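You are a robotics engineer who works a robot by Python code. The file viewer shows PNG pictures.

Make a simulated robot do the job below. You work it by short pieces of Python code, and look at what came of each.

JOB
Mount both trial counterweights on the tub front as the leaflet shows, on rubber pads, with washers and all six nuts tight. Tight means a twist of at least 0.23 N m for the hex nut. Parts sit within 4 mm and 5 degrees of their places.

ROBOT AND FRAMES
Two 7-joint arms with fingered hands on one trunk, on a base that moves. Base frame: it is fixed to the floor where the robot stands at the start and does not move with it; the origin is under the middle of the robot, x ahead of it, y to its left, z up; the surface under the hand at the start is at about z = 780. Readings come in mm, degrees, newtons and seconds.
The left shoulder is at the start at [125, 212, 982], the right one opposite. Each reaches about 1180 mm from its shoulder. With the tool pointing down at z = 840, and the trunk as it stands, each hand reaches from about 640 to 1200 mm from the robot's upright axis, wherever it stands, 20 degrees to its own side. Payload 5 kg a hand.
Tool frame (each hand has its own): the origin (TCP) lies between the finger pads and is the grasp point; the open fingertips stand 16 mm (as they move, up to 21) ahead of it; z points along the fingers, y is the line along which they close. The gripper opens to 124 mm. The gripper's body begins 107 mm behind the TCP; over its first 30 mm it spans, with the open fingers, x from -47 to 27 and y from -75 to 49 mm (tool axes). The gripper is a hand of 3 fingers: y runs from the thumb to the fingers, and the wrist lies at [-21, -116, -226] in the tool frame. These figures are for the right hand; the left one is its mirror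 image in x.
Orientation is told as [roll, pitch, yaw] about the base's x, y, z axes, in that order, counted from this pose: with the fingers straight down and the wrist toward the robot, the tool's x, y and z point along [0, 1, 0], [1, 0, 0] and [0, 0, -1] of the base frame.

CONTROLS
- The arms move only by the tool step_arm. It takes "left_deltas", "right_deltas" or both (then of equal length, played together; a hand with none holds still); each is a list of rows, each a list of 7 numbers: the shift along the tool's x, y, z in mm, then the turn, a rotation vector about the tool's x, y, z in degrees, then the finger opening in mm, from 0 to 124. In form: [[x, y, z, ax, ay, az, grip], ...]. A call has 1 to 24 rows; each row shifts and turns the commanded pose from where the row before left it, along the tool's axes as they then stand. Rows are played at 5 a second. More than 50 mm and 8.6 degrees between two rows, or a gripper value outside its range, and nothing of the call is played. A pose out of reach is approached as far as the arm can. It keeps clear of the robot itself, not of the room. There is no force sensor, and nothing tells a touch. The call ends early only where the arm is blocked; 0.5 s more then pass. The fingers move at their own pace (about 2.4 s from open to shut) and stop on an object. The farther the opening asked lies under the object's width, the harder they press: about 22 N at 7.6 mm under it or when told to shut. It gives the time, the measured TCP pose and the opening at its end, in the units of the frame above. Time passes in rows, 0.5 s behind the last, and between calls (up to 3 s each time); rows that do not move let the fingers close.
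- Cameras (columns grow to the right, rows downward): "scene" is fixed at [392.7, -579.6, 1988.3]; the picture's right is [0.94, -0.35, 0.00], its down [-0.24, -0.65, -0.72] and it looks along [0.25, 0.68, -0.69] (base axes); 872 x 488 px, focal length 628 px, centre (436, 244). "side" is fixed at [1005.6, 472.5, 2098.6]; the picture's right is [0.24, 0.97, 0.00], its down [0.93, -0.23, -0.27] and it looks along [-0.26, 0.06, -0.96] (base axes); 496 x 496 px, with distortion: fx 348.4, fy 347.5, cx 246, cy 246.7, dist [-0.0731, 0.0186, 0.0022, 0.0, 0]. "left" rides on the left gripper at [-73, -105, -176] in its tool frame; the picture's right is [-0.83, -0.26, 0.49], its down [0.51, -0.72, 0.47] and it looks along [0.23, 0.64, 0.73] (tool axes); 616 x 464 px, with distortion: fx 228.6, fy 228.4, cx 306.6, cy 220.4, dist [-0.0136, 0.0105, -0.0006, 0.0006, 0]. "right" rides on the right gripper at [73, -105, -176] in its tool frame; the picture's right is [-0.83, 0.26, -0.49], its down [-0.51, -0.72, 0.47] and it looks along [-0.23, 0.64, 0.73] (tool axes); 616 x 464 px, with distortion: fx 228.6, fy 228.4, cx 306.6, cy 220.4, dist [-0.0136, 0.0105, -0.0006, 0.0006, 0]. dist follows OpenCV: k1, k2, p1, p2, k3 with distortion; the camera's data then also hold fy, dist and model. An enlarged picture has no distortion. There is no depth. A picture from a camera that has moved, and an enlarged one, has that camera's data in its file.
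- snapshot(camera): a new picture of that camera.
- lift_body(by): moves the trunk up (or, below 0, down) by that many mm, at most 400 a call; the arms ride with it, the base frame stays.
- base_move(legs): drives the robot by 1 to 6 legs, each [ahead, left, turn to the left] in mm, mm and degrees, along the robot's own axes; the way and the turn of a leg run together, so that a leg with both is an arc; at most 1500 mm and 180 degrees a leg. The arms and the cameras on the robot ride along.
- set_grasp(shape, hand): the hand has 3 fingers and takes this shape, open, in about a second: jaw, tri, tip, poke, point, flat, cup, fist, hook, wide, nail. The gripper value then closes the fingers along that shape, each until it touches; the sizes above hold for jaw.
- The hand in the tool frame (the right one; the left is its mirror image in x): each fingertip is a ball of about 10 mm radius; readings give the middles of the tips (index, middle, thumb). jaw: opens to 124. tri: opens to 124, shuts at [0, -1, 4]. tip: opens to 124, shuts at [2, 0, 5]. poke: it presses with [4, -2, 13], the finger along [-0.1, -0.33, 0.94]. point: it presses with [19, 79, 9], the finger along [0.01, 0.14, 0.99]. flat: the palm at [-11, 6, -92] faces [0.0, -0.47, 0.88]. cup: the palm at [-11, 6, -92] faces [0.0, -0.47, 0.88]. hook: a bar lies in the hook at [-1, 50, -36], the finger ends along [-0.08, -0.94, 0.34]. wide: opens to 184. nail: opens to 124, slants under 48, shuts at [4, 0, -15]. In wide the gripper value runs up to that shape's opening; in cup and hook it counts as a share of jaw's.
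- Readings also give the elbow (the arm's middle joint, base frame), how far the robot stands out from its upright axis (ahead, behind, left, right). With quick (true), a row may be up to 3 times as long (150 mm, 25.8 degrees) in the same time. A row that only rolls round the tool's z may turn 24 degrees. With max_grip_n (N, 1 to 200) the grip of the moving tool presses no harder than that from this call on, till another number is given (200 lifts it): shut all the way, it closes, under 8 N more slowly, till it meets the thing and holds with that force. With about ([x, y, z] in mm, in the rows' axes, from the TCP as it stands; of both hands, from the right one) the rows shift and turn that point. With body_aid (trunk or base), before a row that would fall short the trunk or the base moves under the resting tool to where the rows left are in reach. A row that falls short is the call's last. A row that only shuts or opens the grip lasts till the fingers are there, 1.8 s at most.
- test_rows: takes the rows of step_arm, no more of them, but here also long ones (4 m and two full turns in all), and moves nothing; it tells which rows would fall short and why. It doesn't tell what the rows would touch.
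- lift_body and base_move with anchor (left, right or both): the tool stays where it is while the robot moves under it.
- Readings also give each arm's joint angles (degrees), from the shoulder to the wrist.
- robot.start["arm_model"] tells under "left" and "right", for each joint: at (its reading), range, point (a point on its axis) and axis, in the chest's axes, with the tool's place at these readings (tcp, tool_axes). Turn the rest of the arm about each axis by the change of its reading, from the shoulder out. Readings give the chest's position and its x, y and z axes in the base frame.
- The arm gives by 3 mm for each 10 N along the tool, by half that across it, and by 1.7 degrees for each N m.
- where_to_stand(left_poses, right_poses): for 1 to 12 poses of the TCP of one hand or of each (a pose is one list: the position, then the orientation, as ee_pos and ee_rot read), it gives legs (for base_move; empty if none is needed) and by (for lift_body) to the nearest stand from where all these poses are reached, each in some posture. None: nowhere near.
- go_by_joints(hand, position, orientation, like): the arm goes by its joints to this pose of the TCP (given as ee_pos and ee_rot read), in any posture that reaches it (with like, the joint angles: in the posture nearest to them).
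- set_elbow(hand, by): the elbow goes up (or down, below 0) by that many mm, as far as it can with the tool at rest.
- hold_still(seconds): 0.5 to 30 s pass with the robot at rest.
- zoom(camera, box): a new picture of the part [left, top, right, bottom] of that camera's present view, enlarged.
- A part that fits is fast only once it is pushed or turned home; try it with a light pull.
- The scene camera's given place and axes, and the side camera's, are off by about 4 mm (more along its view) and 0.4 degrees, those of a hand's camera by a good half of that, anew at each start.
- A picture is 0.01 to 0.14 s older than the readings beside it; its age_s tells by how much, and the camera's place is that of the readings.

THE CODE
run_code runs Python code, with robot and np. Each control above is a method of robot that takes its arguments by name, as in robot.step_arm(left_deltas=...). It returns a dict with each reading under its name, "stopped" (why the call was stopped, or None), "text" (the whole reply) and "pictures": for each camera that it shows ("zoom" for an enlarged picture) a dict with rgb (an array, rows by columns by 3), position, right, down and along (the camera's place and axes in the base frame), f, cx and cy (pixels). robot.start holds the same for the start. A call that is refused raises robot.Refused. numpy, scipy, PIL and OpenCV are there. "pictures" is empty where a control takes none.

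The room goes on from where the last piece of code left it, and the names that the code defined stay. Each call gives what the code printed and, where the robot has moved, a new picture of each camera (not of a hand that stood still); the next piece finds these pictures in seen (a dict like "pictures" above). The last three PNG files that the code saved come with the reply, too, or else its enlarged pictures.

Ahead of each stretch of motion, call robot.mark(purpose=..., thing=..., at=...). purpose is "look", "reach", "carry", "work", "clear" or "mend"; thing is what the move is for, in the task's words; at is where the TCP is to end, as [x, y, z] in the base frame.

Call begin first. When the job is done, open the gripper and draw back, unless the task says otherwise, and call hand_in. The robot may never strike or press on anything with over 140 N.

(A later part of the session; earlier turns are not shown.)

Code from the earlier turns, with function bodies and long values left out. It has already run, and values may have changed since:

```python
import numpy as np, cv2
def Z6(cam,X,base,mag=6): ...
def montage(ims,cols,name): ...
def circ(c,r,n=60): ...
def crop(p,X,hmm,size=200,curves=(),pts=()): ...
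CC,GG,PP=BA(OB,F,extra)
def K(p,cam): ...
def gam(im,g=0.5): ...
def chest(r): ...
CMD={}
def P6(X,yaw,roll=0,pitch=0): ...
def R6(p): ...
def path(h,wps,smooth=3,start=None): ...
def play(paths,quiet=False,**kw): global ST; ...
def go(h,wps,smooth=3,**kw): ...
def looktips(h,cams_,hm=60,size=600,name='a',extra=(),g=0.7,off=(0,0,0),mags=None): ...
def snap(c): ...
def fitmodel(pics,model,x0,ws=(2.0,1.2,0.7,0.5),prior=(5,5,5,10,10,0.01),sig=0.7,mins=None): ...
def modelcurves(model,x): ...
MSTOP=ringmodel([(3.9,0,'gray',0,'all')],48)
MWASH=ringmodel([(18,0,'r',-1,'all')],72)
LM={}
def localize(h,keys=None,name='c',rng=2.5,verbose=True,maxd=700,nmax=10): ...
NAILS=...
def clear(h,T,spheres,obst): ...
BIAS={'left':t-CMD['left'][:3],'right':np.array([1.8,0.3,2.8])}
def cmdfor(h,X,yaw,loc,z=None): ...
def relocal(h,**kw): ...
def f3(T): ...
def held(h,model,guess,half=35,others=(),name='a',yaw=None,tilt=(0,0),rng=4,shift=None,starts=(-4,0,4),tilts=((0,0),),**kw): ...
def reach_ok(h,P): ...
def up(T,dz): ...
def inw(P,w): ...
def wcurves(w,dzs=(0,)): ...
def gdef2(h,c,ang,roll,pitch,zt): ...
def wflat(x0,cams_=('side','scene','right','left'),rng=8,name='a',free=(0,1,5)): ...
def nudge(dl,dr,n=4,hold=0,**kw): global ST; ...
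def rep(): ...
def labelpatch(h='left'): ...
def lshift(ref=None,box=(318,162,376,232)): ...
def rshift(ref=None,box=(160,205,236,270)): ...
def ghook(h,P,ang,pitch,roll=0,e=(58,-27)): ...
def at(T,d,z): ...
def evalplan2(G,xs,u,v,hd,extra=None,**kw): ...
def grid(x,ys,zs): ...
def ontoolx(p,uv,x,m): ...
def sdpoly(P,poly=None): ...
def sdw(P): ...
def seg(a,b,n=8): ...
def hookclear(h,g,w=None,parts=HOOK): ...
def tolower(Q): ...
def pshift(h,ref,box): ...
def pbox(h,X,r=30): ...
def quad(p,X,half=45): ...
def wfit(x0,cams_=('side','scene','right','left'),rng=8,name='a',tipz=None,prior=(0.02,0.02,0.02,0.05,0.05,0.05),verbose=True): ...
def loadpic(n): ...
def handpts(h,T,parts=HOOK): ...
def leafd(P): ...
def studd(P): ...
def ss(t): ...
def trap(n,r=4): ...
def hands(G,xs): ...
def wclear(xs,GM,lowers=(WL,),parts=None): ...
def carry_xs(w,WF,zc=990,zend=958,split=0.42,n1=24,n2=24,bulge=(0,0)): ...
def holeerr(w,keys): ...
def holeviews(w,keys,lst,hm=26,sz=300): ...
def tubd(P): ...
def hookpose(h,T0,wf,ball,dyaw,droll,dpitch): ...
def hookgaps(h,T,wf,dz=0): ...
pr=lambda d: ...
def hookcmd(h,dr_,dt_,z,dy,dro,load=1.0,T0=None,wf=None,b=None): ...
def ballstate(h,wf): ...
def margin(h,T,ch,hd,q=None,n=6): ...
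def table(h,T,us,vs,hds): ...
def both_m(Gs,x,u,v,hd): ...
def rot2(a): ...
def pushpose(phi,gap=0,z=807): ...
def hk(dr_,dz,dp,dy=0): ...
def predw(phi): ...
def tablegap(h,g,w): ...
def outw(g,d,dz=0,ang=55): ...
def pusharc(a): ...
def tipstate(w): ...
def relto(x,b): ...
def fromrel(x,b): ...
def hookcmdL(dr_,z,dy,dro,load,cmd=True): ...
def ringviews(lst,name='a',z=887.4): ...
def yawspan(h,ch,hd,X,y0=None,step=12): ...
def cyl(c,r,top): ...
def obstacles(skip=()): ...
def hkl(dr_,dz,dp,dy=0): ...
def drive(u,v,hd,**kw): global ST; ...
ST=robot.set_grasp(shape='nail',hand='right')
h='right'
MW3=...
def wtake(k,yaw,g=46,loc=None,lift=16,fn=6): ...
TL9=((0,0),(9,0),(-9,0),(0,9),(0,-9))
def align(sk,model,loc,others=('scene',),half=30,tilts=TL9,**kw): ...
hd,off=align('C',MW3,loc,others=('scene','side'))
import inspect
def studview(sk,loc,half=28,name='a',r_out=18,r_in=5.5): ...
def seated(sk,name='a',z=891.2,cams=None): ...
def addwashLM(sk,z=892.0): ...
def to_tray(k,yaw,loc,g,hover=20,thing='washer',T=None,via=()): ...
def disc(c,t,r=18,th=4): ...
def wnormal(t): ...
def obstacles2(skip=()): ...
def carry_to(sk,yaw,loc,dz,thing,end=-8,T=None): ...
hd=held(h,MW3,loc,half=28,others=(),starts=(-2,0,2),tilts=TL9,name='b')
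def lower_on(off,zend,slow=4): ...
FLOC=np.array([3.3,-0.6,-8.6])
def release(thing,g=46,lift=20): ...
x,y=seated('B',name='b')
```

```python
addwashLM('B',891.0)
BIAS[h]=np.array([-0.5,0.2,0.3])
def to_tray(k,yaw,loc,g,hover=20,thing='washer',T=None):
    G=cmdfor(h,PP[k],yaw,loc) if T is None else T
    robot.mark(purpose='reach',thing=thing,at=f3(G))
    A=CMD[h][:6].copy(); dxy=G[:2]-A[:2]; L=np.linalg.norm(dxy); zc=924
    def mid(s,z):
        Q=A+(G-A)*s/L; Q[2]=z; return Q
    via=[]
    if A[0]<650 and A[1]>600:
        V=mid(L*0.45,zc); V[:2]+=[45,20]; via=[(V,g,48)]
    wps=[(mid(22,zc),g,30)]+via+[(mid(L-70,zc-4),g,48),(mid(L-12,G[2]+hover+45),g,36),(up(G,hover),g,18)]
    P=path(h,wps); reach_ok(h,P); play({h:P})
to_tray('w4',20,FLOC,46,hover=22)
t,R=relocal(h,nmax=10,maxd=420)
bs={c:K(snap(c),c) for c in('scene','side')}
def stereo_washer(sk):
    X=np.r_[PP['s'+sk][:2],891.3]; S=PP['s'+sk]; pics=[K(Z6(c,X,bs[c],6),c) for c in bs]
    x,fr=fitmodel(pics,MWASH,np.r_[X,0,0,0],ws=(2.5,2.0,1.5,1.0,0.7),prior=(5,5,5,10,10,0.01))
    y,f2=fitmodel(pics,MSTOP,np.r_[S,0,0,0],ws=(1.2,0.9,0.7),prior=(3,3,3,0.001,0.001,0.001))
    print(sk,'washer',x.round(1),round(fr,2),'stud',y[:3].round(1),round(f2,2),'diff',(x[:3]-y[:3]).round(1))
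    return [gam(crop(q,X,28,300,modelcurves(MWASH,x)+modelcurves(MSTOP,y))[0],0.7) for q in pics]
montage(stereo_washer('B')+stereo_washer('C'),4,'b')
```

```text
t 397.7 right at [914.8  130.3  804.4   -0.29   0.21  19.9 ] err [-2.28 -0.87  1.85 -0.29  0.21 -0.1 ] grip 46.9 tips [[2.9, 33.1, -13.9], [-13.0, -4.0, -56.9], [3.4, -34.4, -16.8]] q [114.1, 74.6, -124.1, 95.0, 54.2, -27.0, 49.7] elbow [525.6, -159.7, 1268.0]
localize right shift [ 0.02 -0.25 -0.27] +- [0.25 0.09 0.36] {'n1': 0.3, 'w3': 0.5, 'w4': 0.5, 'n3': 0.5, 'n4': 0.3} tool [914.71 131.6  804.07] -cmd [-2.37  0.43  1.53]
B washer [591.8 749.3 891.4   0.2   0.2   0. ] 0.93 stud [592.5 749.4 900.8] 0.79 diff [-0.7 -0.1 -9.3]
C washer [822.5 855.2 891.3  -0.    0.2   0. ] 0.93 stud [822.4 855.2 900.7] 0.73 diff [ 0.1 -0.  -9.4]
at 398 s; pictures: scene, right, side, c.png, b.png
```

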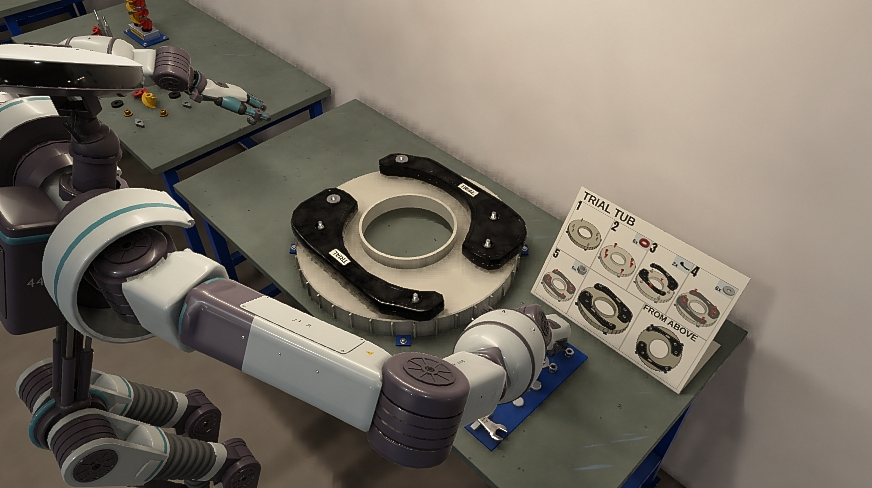

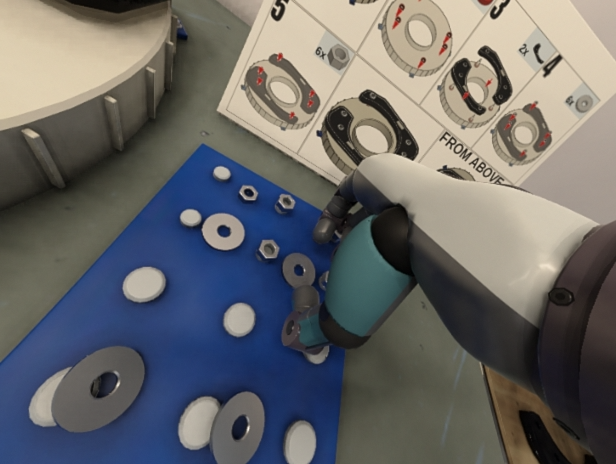

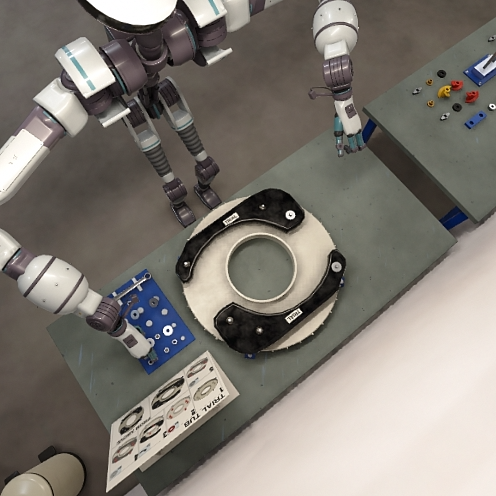

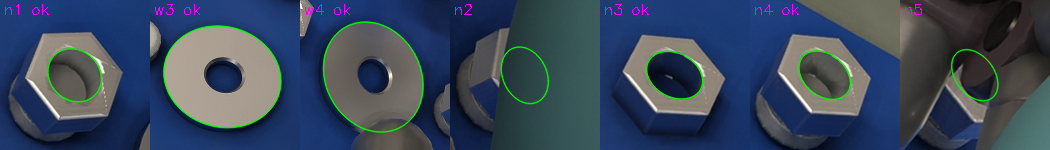

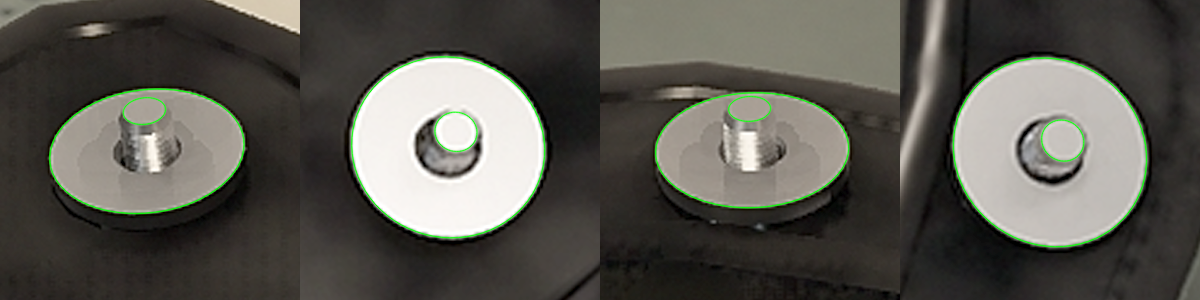

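```python
for k_,c_ in(('B',(591.8,749.3,891.3)),('C',(822.5,855.2,891.3))): LM['u'+k_]=(np.array(c_),MWASH,24)
BIAS[h]=np.array([-1.9,0.3,1.2])
wtake('w4',20,loc=[3.5,-0.6,-9.2],lift=0,fn=5)
looktips(h,['right','scene'],hm=40,name='a')
```

```text
err at bottom [-0.4  1.5  1.6  0.1 -0.1 -0.2] width 27.2 [[4.1, 21.7, -15.1], [-13.4, -5.7, -63.4], [3.1, -25.9, -16.0]]
at 401 s; pictures: scene, right, side, a.png
```

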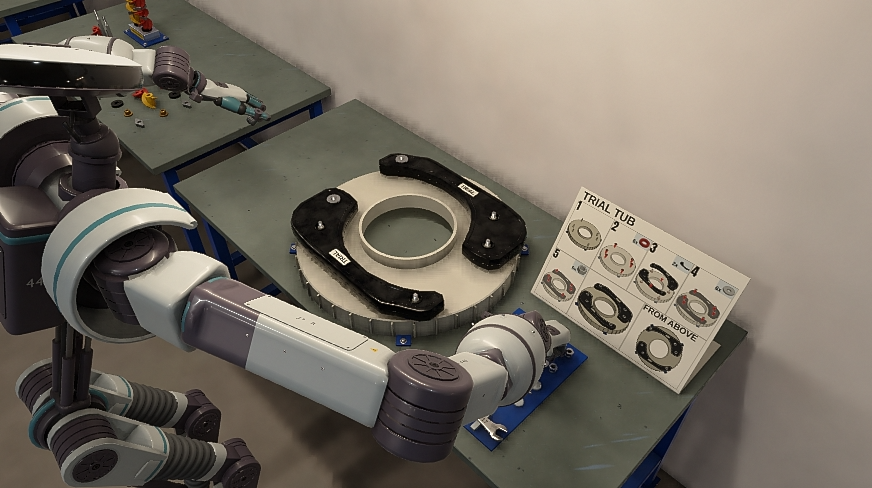

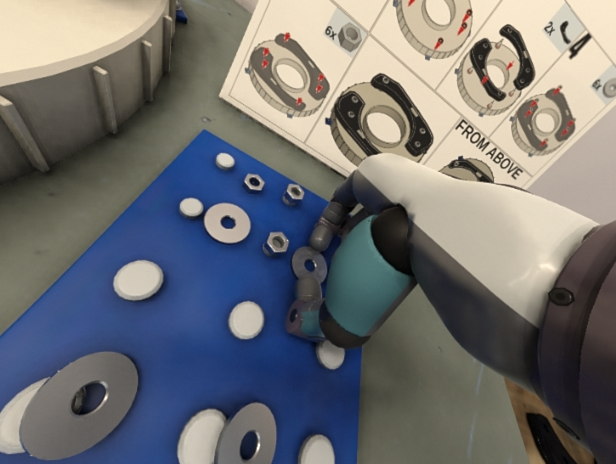

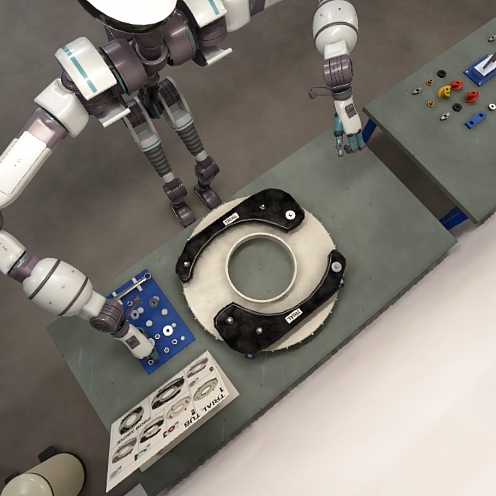

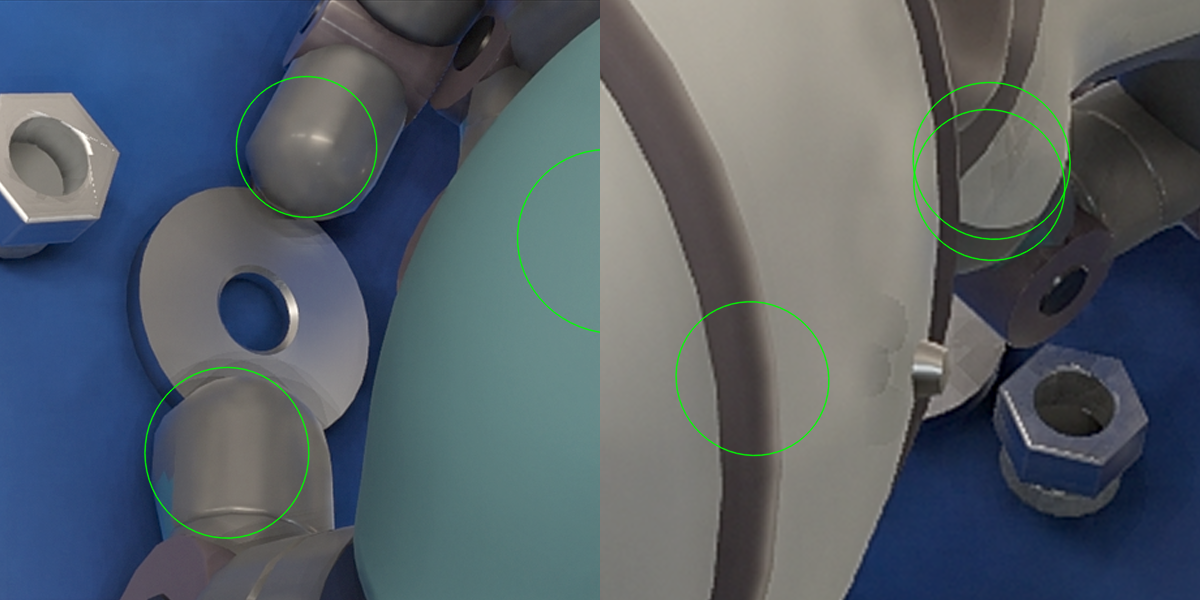

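```python
go(h,[(up(CMD[h][:6],20),0,8)],smooth=1)
hd=held(h,MW3,[3.3,-1.5,-8.6],half=28,others=(),starts=(-3,0,3),tilts=TL9,name='a')
```

```text
t 401.8 right at [917.9  130.   799.6    0.03  -0.09  19.8 ] err [-0.65 -0.88  0.55  0.03 -0.09 -0.2 ] grip 26.6 tips [[3.5, 21.8, -14.8], [-13.0, -3.4, -66.0], [3.4, -26.9, -17.3]] q [112.5, 74.5, -122.7, 94.4, 53.9, -26.5, 49.8] elbow [523.2, -158.7, 1268.5]
held: tool [ 3.47 -1.39 -6.78] tilt [-3.55  3.74] yaw 0.0 fit 0.64
at 402 s; pictures: scene, right, side, a.png
```

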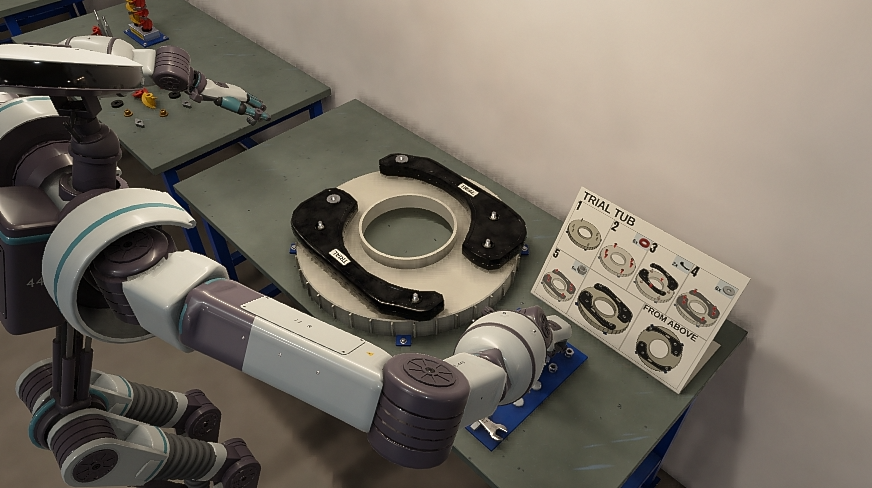

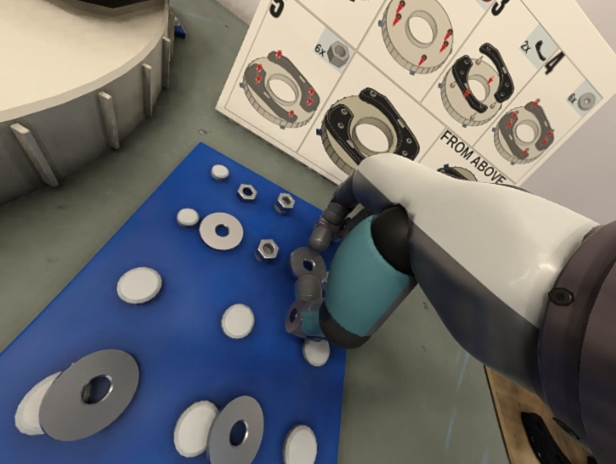

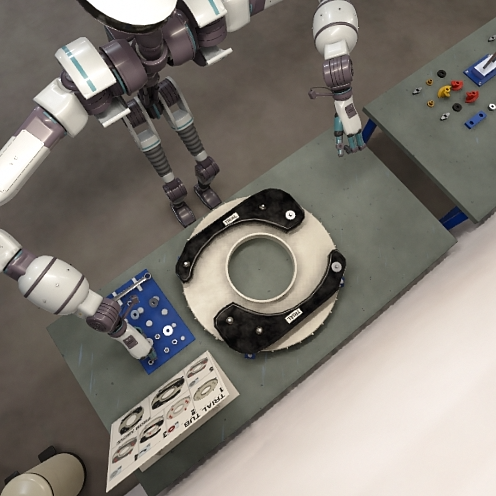

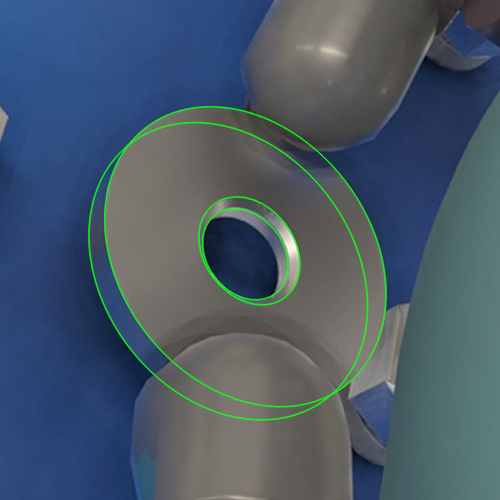

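```python
loc=hd['loc'].copy(); BIAS[h]=np.array([-0.3,0.5,0.0])
carry_to('E',20,loc,9,'washer')
t,R,d=localize(h,nmax=12,maxd=560)
hd=held(h,MW3,loc,half=28,others=(),shift=d,starts=(-2,0,2),tilts=TL9,name='b'); print(hd['x'][:3]-PP['sE'])
studview('E',hd['loc'])
```

```text
t 405.6 right at [914.1  438.5  903.4    0.09   0.03  19.8 ] err [-0.7   0.26  0.54  0.09  0.03 -0.2 ] grip 26.6 tips [[3.5, 21.8, -14.8], [-13.4, -3.9, -64.7], [3.4, -26.9, -17.3]] q [116.8, 50.6, -114.5, 98.5, 51.6, -49.6, 70.9] elbow [644.4, 5.4, 1290.8]
localize right shift [ 1.06 -0.28  2.01] +- [0.19 0.16 0.22] {'sD': 0.9, 'n3': 0.7, 'n4': 1.0} tool [914.97 438.44 903.7 ] -cmd [0.17 0.2  0.84]
held: tool [ 3.56 -1.48 -6.88] tilt [-3.93  3.79] yaw 0.0 fit 0.69
[ 0.37 -0.24  9.95]
part top [911.32 441.57 908.58] - stud [-0.69  0.04  7.94]
at 406 s; pictures: scene, right, side, c.png, b.png, a.png
```

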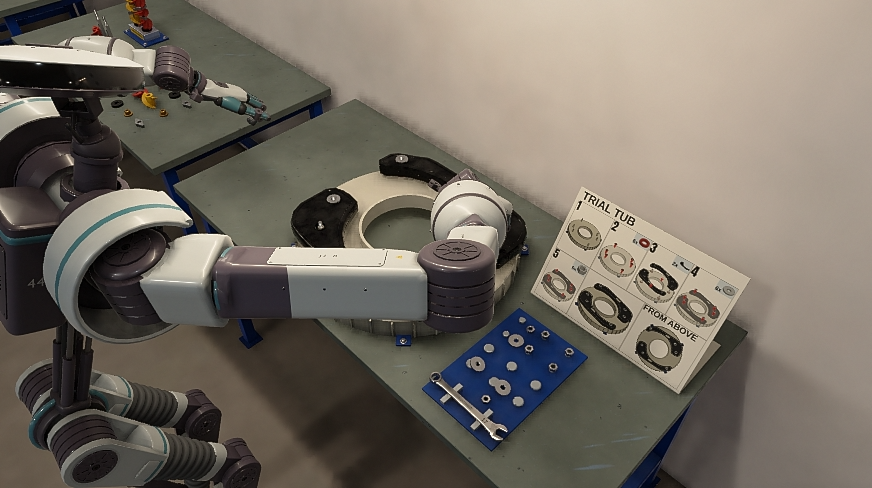

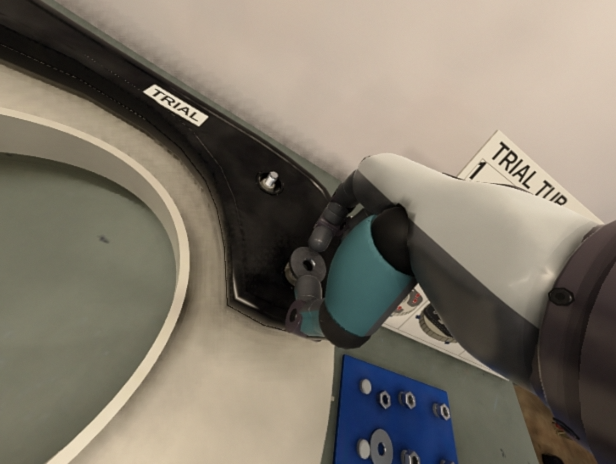

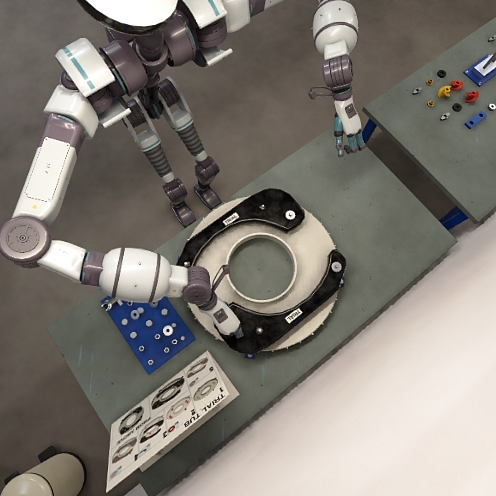

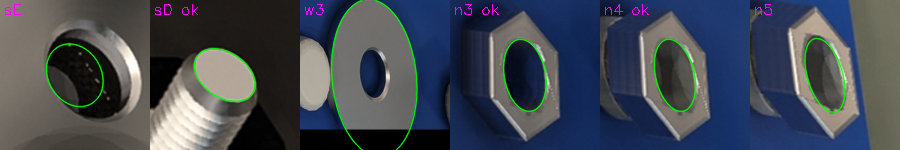

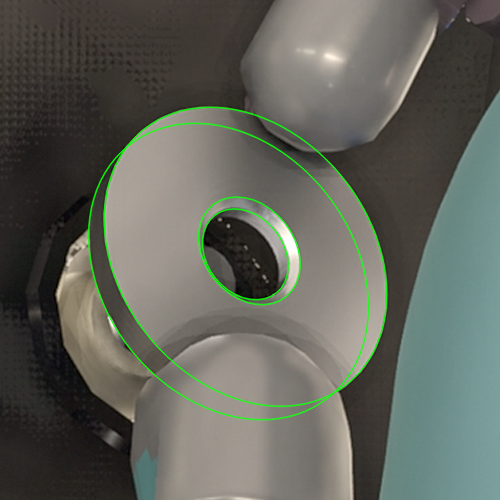

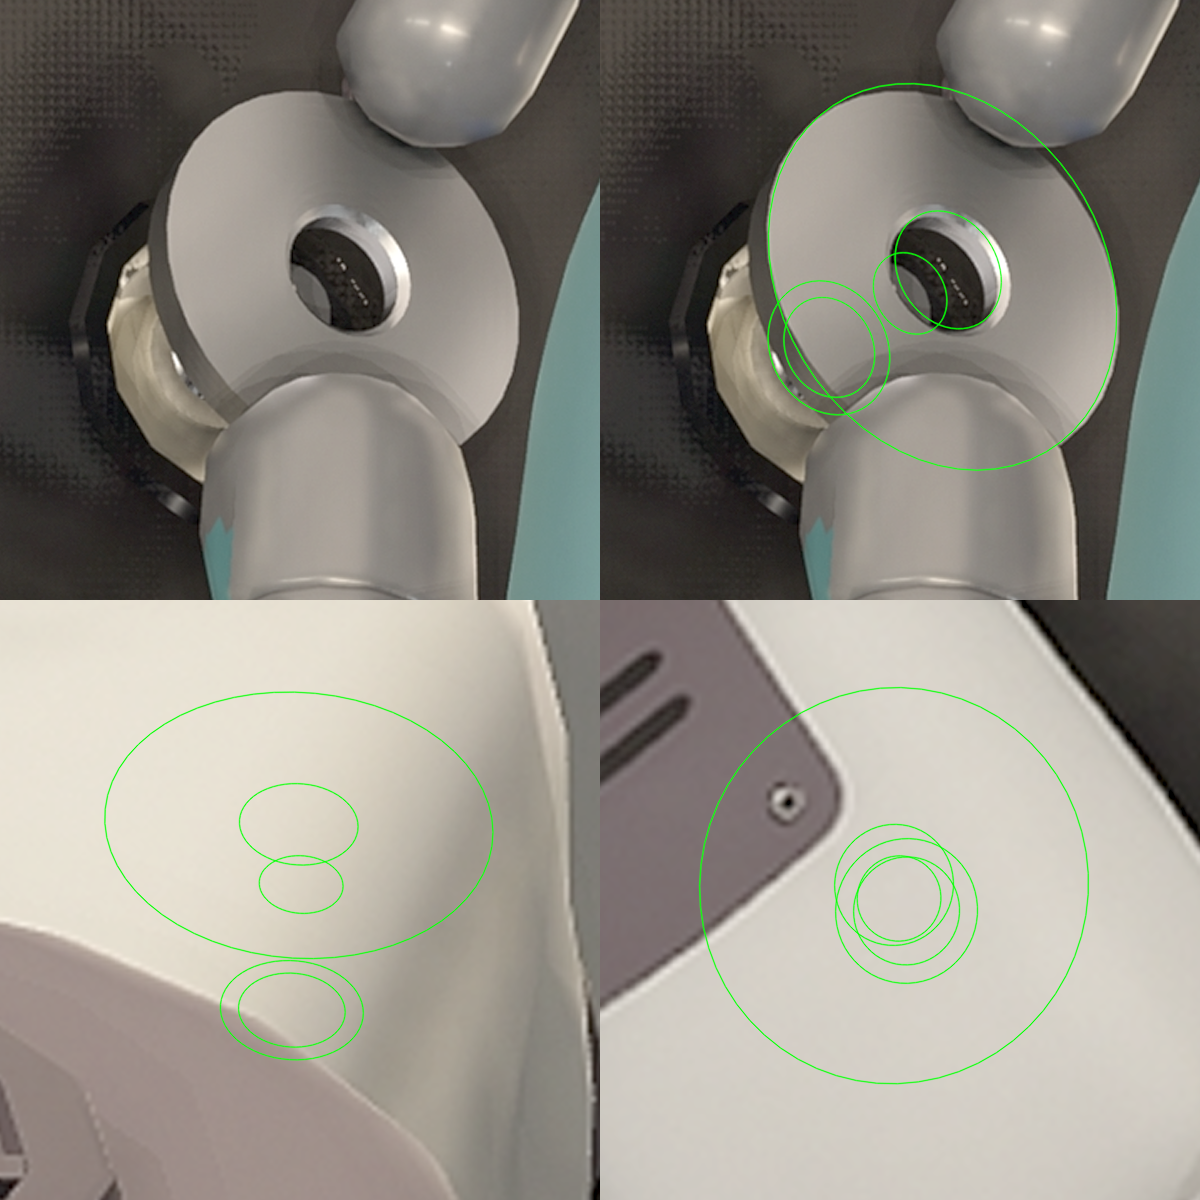

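```python
lower_on(np.array([0.3,-0.2,9.9]),-5.5,slow=5)
studview('E',hd['loc'])
```

```text
t 407.1 right at [915.5  438.9  887.6    0.13  -0.06  19.8 ] err [ 1.    0.46  0.14  0.13 -0.06 -0.2 ] grip 26.6 tips [[3.5, 21.8, -14.8], [-13.4, -3.9, -64.7], [3.4, -26.9, -17.3]] q [115.8, 50.1, -115.1, 97.8, 50.3, -48.5, 72.0] elbow [642.9, 8.8, 1287.6]
part top [912.49 442.37 894.19] - stud [ 0.48  0.84 -6.45]
at 407 s; pictures: scene, right, side, a.png
```

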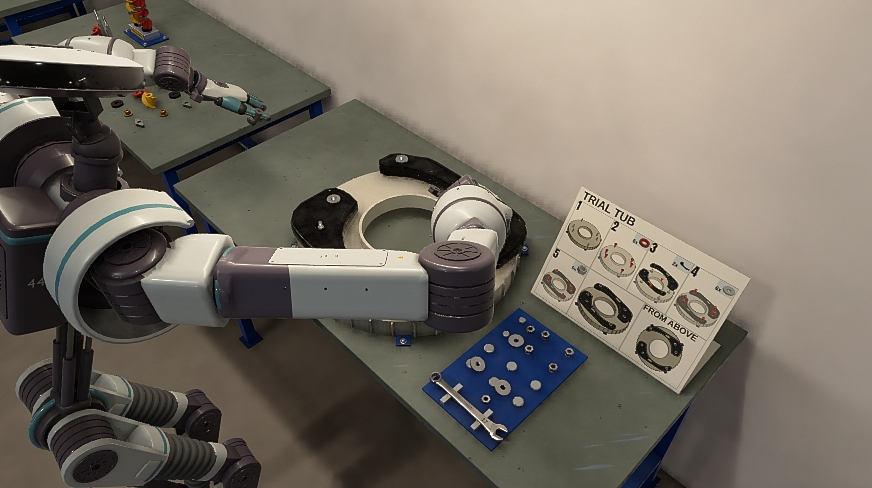

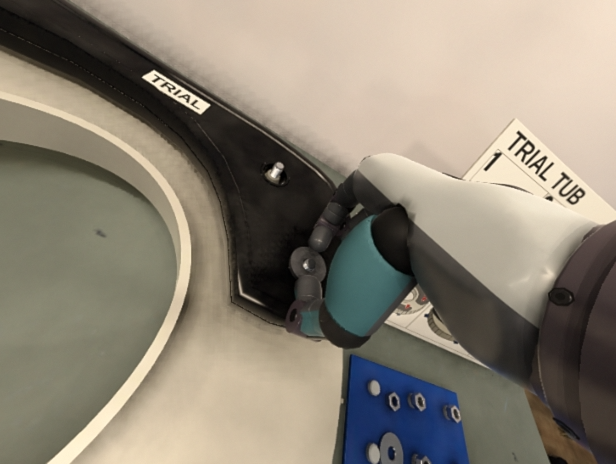

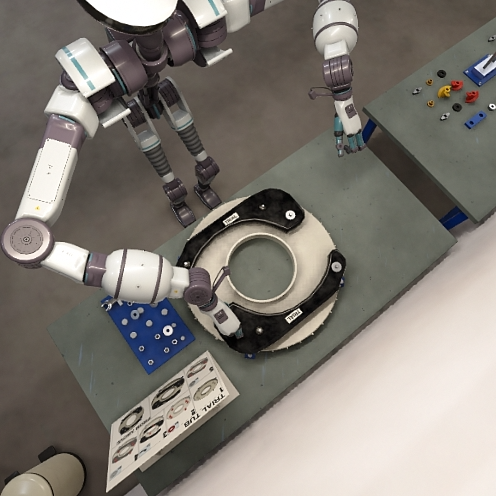

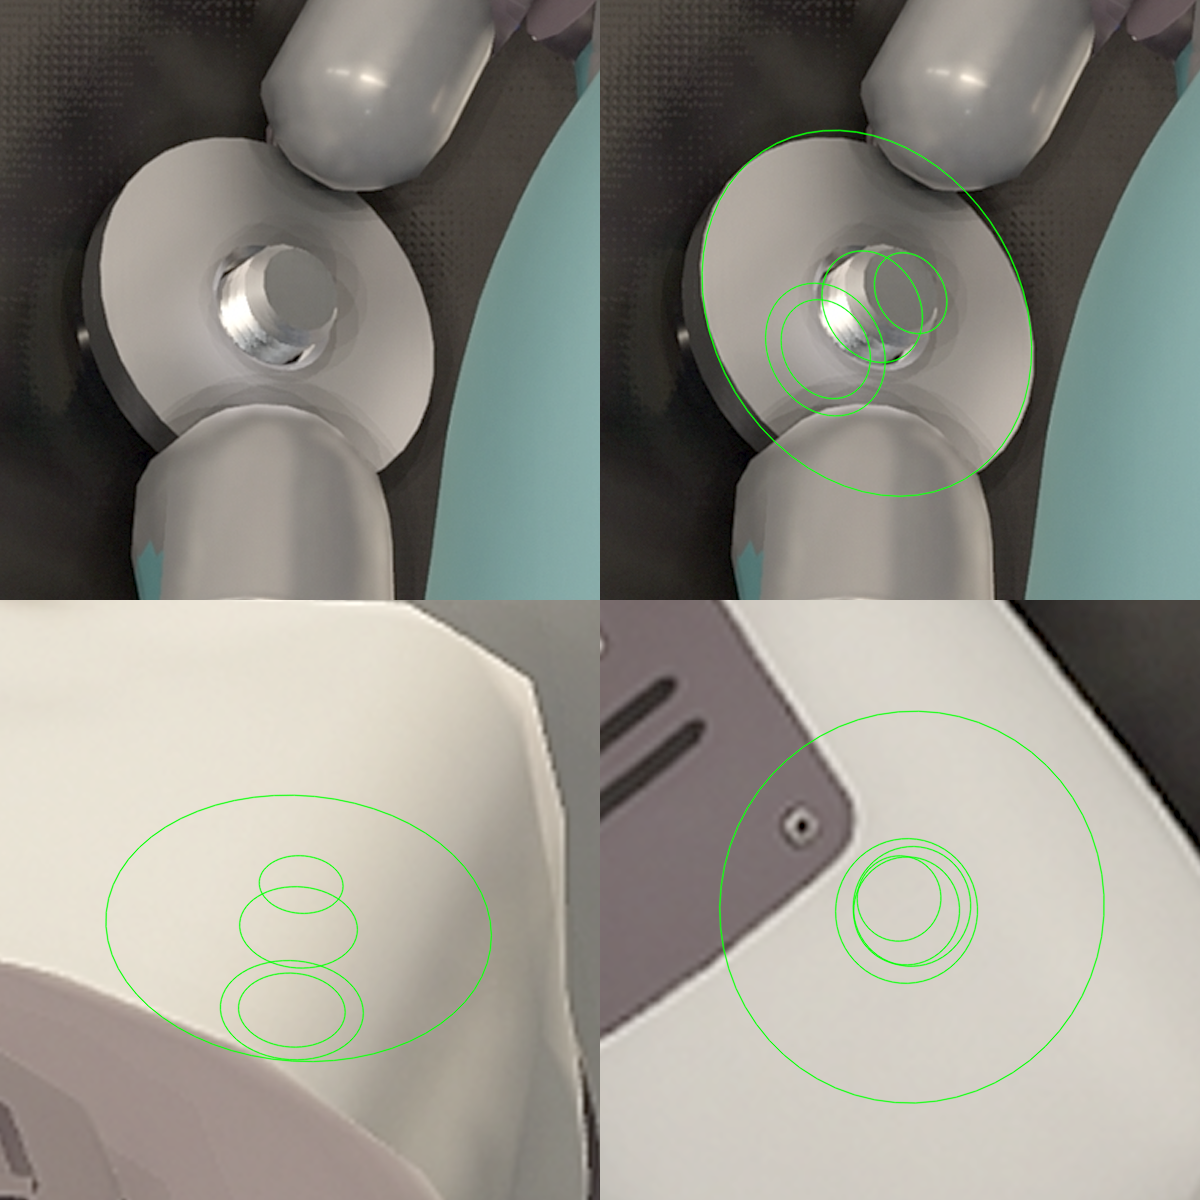

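```python
for y in list(range(-30,-16,2))+list(range(66,82,2)):
    T=P6(PP['w3'],y); T[:3]=PP['w3']-R6(T)@FLOC
    ob=obstacles2(('w3',)); r_=sorted([(float(clear(h,T,NAILS,{k:f})[0]),k,clear(h,T,NAILS,{k:f})[2]) for k,f in ob.items()])[:3]
    print(y,r_)
ch=chest(ST) if False else None
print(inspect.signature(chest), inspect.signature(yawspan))
```

```text
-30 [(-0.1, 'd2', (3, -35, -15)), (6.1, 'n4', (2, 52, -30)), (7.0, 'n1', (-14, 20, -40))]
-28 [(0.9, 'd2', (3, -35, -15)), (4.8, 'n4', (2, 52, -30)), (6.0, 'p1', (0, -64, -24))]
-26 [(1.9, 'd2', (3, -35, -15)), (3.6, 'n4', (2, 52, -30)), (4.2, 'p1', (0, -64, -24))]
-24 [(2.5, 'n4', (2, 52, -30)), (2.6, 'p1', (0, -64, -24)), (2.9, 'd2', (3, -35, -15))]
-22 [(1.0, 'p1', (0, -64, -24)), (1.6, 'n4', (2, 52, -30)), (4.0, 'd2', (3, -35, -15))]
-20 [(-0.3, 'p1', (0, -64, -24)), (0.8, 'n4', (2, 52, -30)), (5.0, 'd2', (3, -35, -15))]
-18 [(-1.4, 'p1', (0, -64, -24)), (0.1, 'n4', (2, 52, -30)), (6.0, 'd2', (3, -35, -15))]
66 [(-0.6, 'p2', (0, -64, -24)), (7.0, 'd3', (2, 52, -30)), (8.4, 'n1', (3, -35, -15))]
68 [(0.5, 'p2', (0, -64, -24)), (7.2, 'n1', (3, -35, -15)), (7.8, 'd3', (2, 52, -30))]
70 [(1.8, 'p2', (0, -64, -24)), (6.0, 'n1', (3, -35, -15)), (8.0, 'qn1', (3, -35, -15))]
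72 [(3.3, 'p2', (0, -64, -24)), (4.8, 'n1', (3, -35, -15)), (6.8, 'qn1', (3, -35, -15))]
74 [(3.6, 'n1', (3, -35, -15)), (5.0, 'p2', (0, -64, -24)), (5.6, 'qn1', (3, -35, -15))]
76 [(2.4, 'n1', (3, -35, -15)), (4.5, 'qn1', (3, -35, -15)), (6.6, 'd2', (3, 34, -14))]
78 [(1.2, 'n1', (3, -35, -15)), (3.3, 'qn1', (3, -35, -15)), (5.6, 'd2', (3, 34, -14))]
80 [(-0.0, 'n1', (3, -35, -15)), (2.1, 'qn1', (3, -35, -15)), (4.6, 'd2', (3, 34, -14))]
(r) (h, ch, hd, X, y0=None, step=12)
at 407 s; pictures: none, as the robot has not moved
```

```python
release('washer',g=41)
x,y=seated('E',name='b')
assert -10.8<x[2]-y[2]<-7.5
addwashLM('E',891.3)
BIAS[h]=np.array([-1.0,0.3,0.6])
to_tray('w3',-25,FLOC,41,hover=24)
t,R=relocal(h,nmax=10,maxd=420)
```

```text
stud shift [-1.56  1.13  0.  ] 0.54 washer - stud [  1.97  -0.46 -11.82] tilt [-0.1  0.2] 0.64
Traceback (most recent call last):
  File "code198", line 4, in <module>
    assert -10.8<x[2]-y[2]<-7.5
           ^^^^^^^^^^^^^^^^^^^^
AssertionError
at 409 s; pictures: scene, right, side, b.png
```

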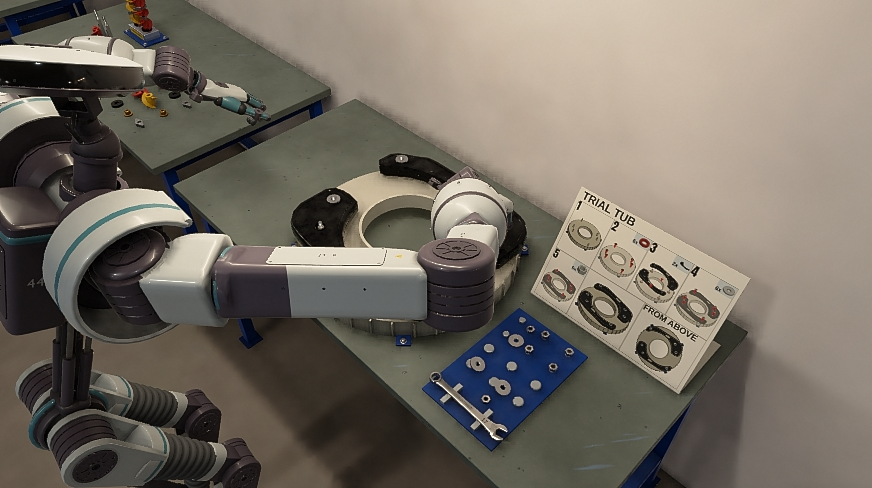

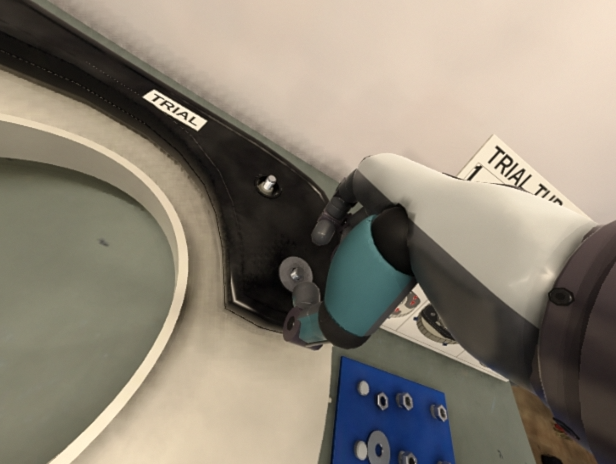

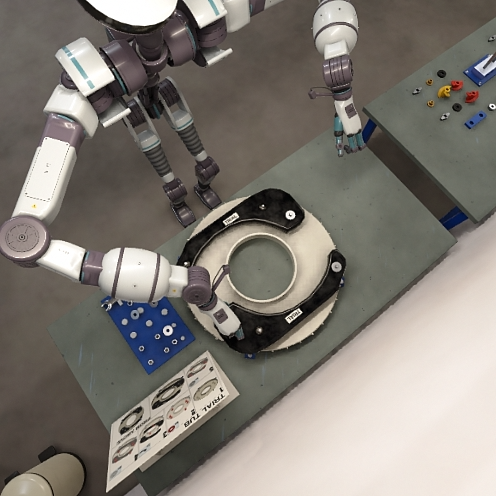

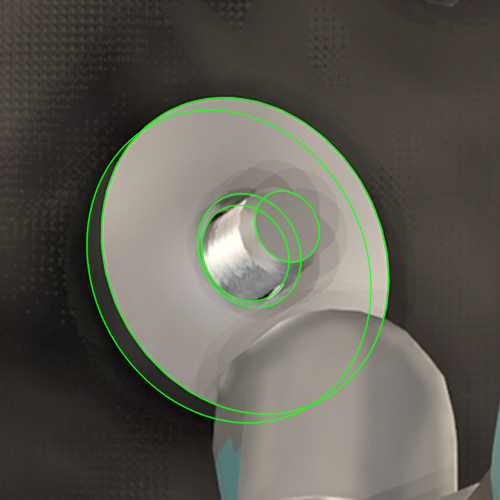

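```python
addwashLM('E',891.3)
BIAS[h]=np.array([-1.0,0.3,0.6])
to_tray('w3',-25,FLOC,41,hover=24)
t,R=relocal(h,nmax=10,maxd=420)
bs={c:K(snap(c),c) for c in('scene','side')}
montage(stereo_washer('E'),2,'b')
```

```text
t 412.1 right at [885.7 205.2 804.3   0.    0.  -25. ] err [-1.    0.33  0.06  0.    0.    0.  ] grip 41.3 tips [[3.1, 31.2, -13.7], [-13.1, -3.8, -57.4], [3.3, -30.9, -17.2]] q [110.0, 64.4, -118.5, 103.9, 39.3, -66.7, 109.4] elbow [581.0, -96.3, 1255.9]
localize right shift [ 1.03 -0.67  1.37] +- [0.13 0.18 0.24] {'w3': 0.8, 'n3': 0.5, 'n4': 0.4, 'n0': 0.7} tool [886.99 205.34 804.96] -cmd [0.29 0.48 0.72]
E washer [912.5 441.7 891.4   0.2   0.1  -0. ] 0.93 stud [912.1 441.7 900.6] 0.83 diff [ 0.4 -0.  -9.2]
at 412 s; pictures: scene, right, side, c.png, b.png
```

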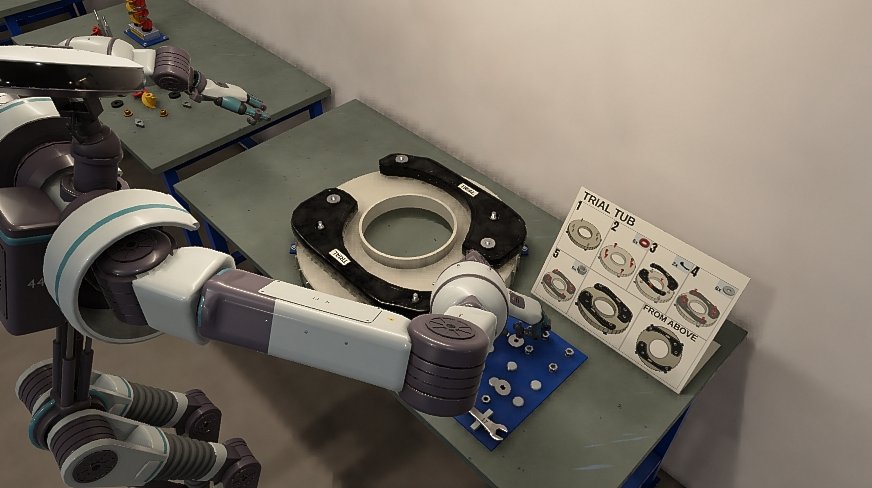

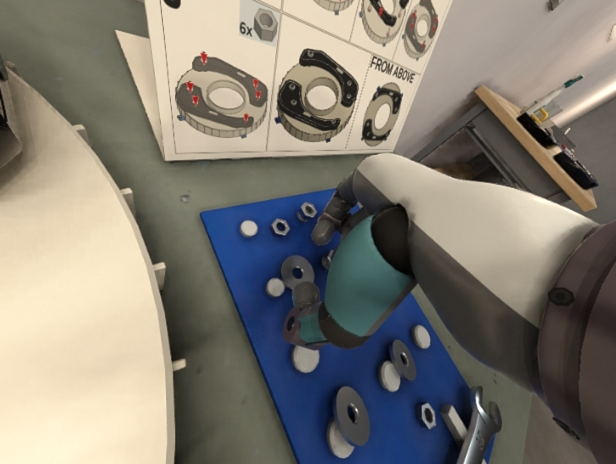

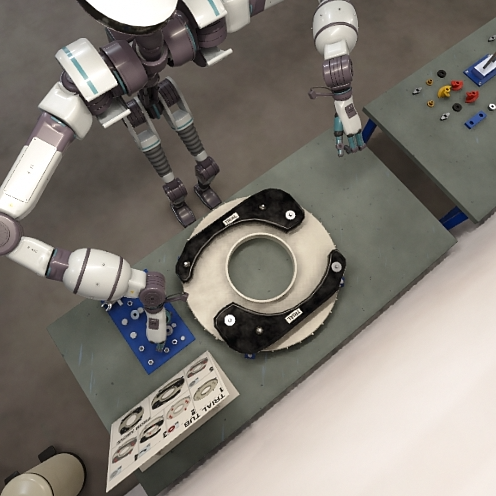

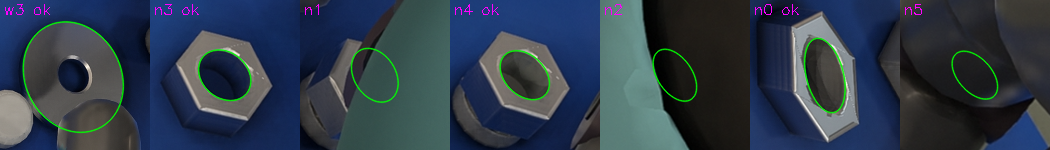

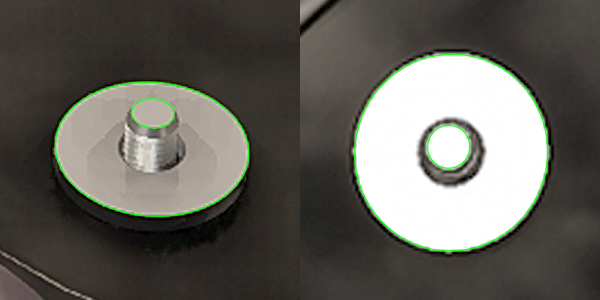

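```python
LM['uE']=(np.array([912.4,441.6,891.3]),MWASH,24)
wtake('w3',-25,g=41,loc=[3.5,-0.6,-9.8],lift=20,fn=5)
hd=held(h,MW3,[3.3,-1.5,-7.6],half=28,others=(),starts=(-3,0,3),tilts=TL9,name='a')
```

```text
err at bottom [ 0.4 -1.   1.7  0.  -0.4  0. ] width 29.9 [[4.3, 24.0, -14.8], [-13.2, -3.5, -57.4], [2.7, -27.0, -17.0]]
t 415.7 right at [885.3 204.4 798.6   0.    0.  -24.9] err [-0.03 -0.11 -0.32  0.    0.    0.1 ] grip 27.9 tips [[5.2, 22.9, -13.9], [-13.1, -3.6, -68.1], [2.7, -24.6, -15.0]] q [108.1, 64.3, -118.0, 103.2, 38.6, -66.1, 109.6] elbow [579.9, -96.5, 1254.0]
held: tool [ 3.46 -1.44 -7.16] tilt [0.88 1.01] yaw 0.0 fit 0.64
at 416 s; pictures: scene, right, side, a.png
```

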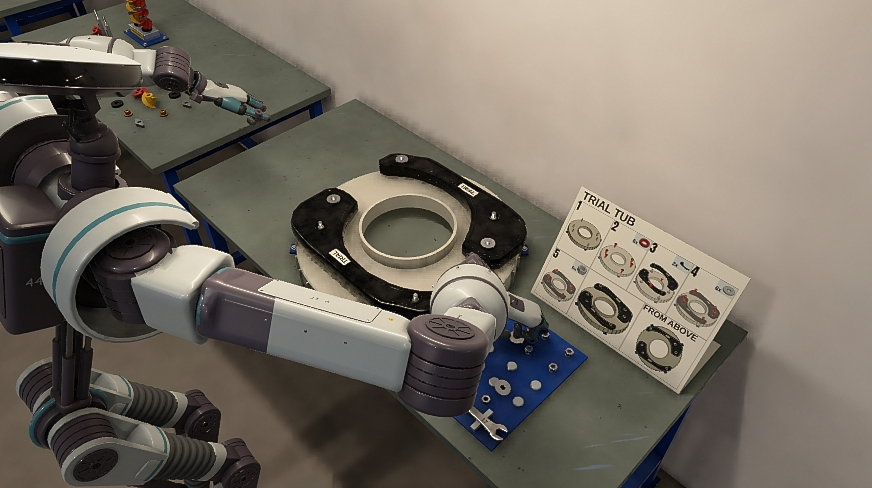

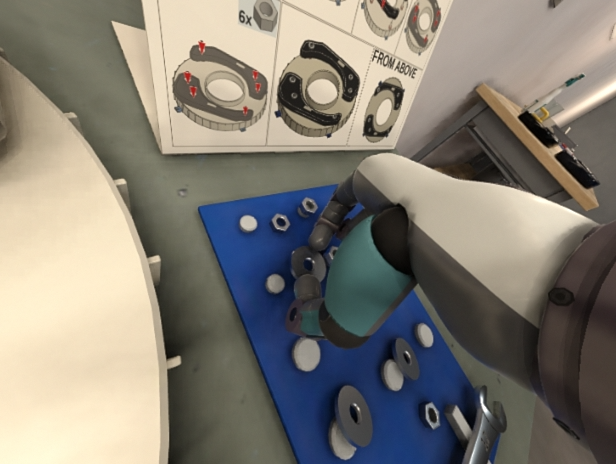

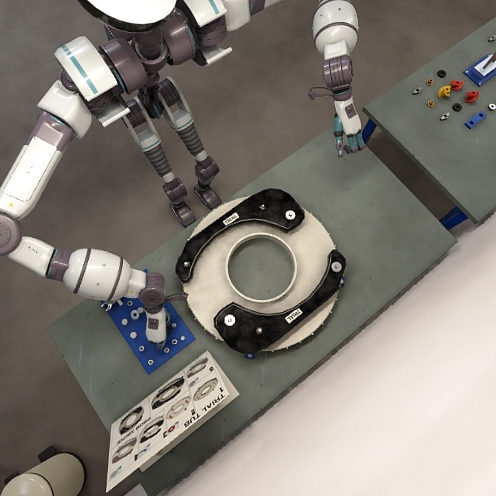

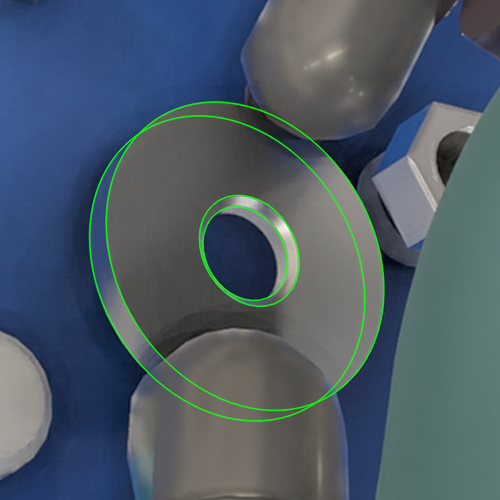

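```python
def wcarry(sk,yaw,loc,T=None):
    global hd,off
    BIAS[h]=np.array([0.3,0.5,0.4])
    carry_to(sk,yaw,loc,8.5,'washer',T=T)
    t,R,d=localize(h,nmax=12,maxd=560)
    hd=held(h,MW3,loc,half=28,others=(),shift=d,starts=(-2,0,2),tilts=TL9,name=None); off=hd['x'][:3]-PP['s'+sk]; print('off',off)
    S=PP['s'+sk]; cv=modelcurves(MW3,hd['x'])+[circ(S,3.9),circ(S-[0,0,16.3],5)]
    montage([gam(crop(hd['p'],S,28,600)[0],0.65),gam(crop(hd['p'],S,28,600,cv)[0],0.65)],2,'a')
wcarry('D',10,hd['loc'].copy())
```

```text
t 419.8 right at [972.4  529.1  901.6    0.2    0.03   9.9 ] err [ 0.93  0.63  0.02  0.2   0.03 -0.1 ] grip 27.6 tips [[5.2, 22.9, -13.9], [-13.1, -3.6, -68.1], [2.7, -24.6, -15.0]] q [113.5, 37.0, -110.7, 83.0, 54.5, -55.1, 77.0] elbow [675.0, 115.0, 1276.9]
localize right shift [ 1.06 -0.63  0.92] +- [0.19 0.42 0.48] {'sE': 0.5, 'uE': 0.3, 'n4': 1.6} tool [973.33 528.91 903.42] -cmd [1.86 0.45 1.84]
held: tool [ 3.52 -1.49 -7.18] tilt [0.29 1.36] yaw -0.0 fit 0.7
off [ 1.5  -0.02  9.97]
at 420 s; pictures: scene, right, side, c.png, a.png
```

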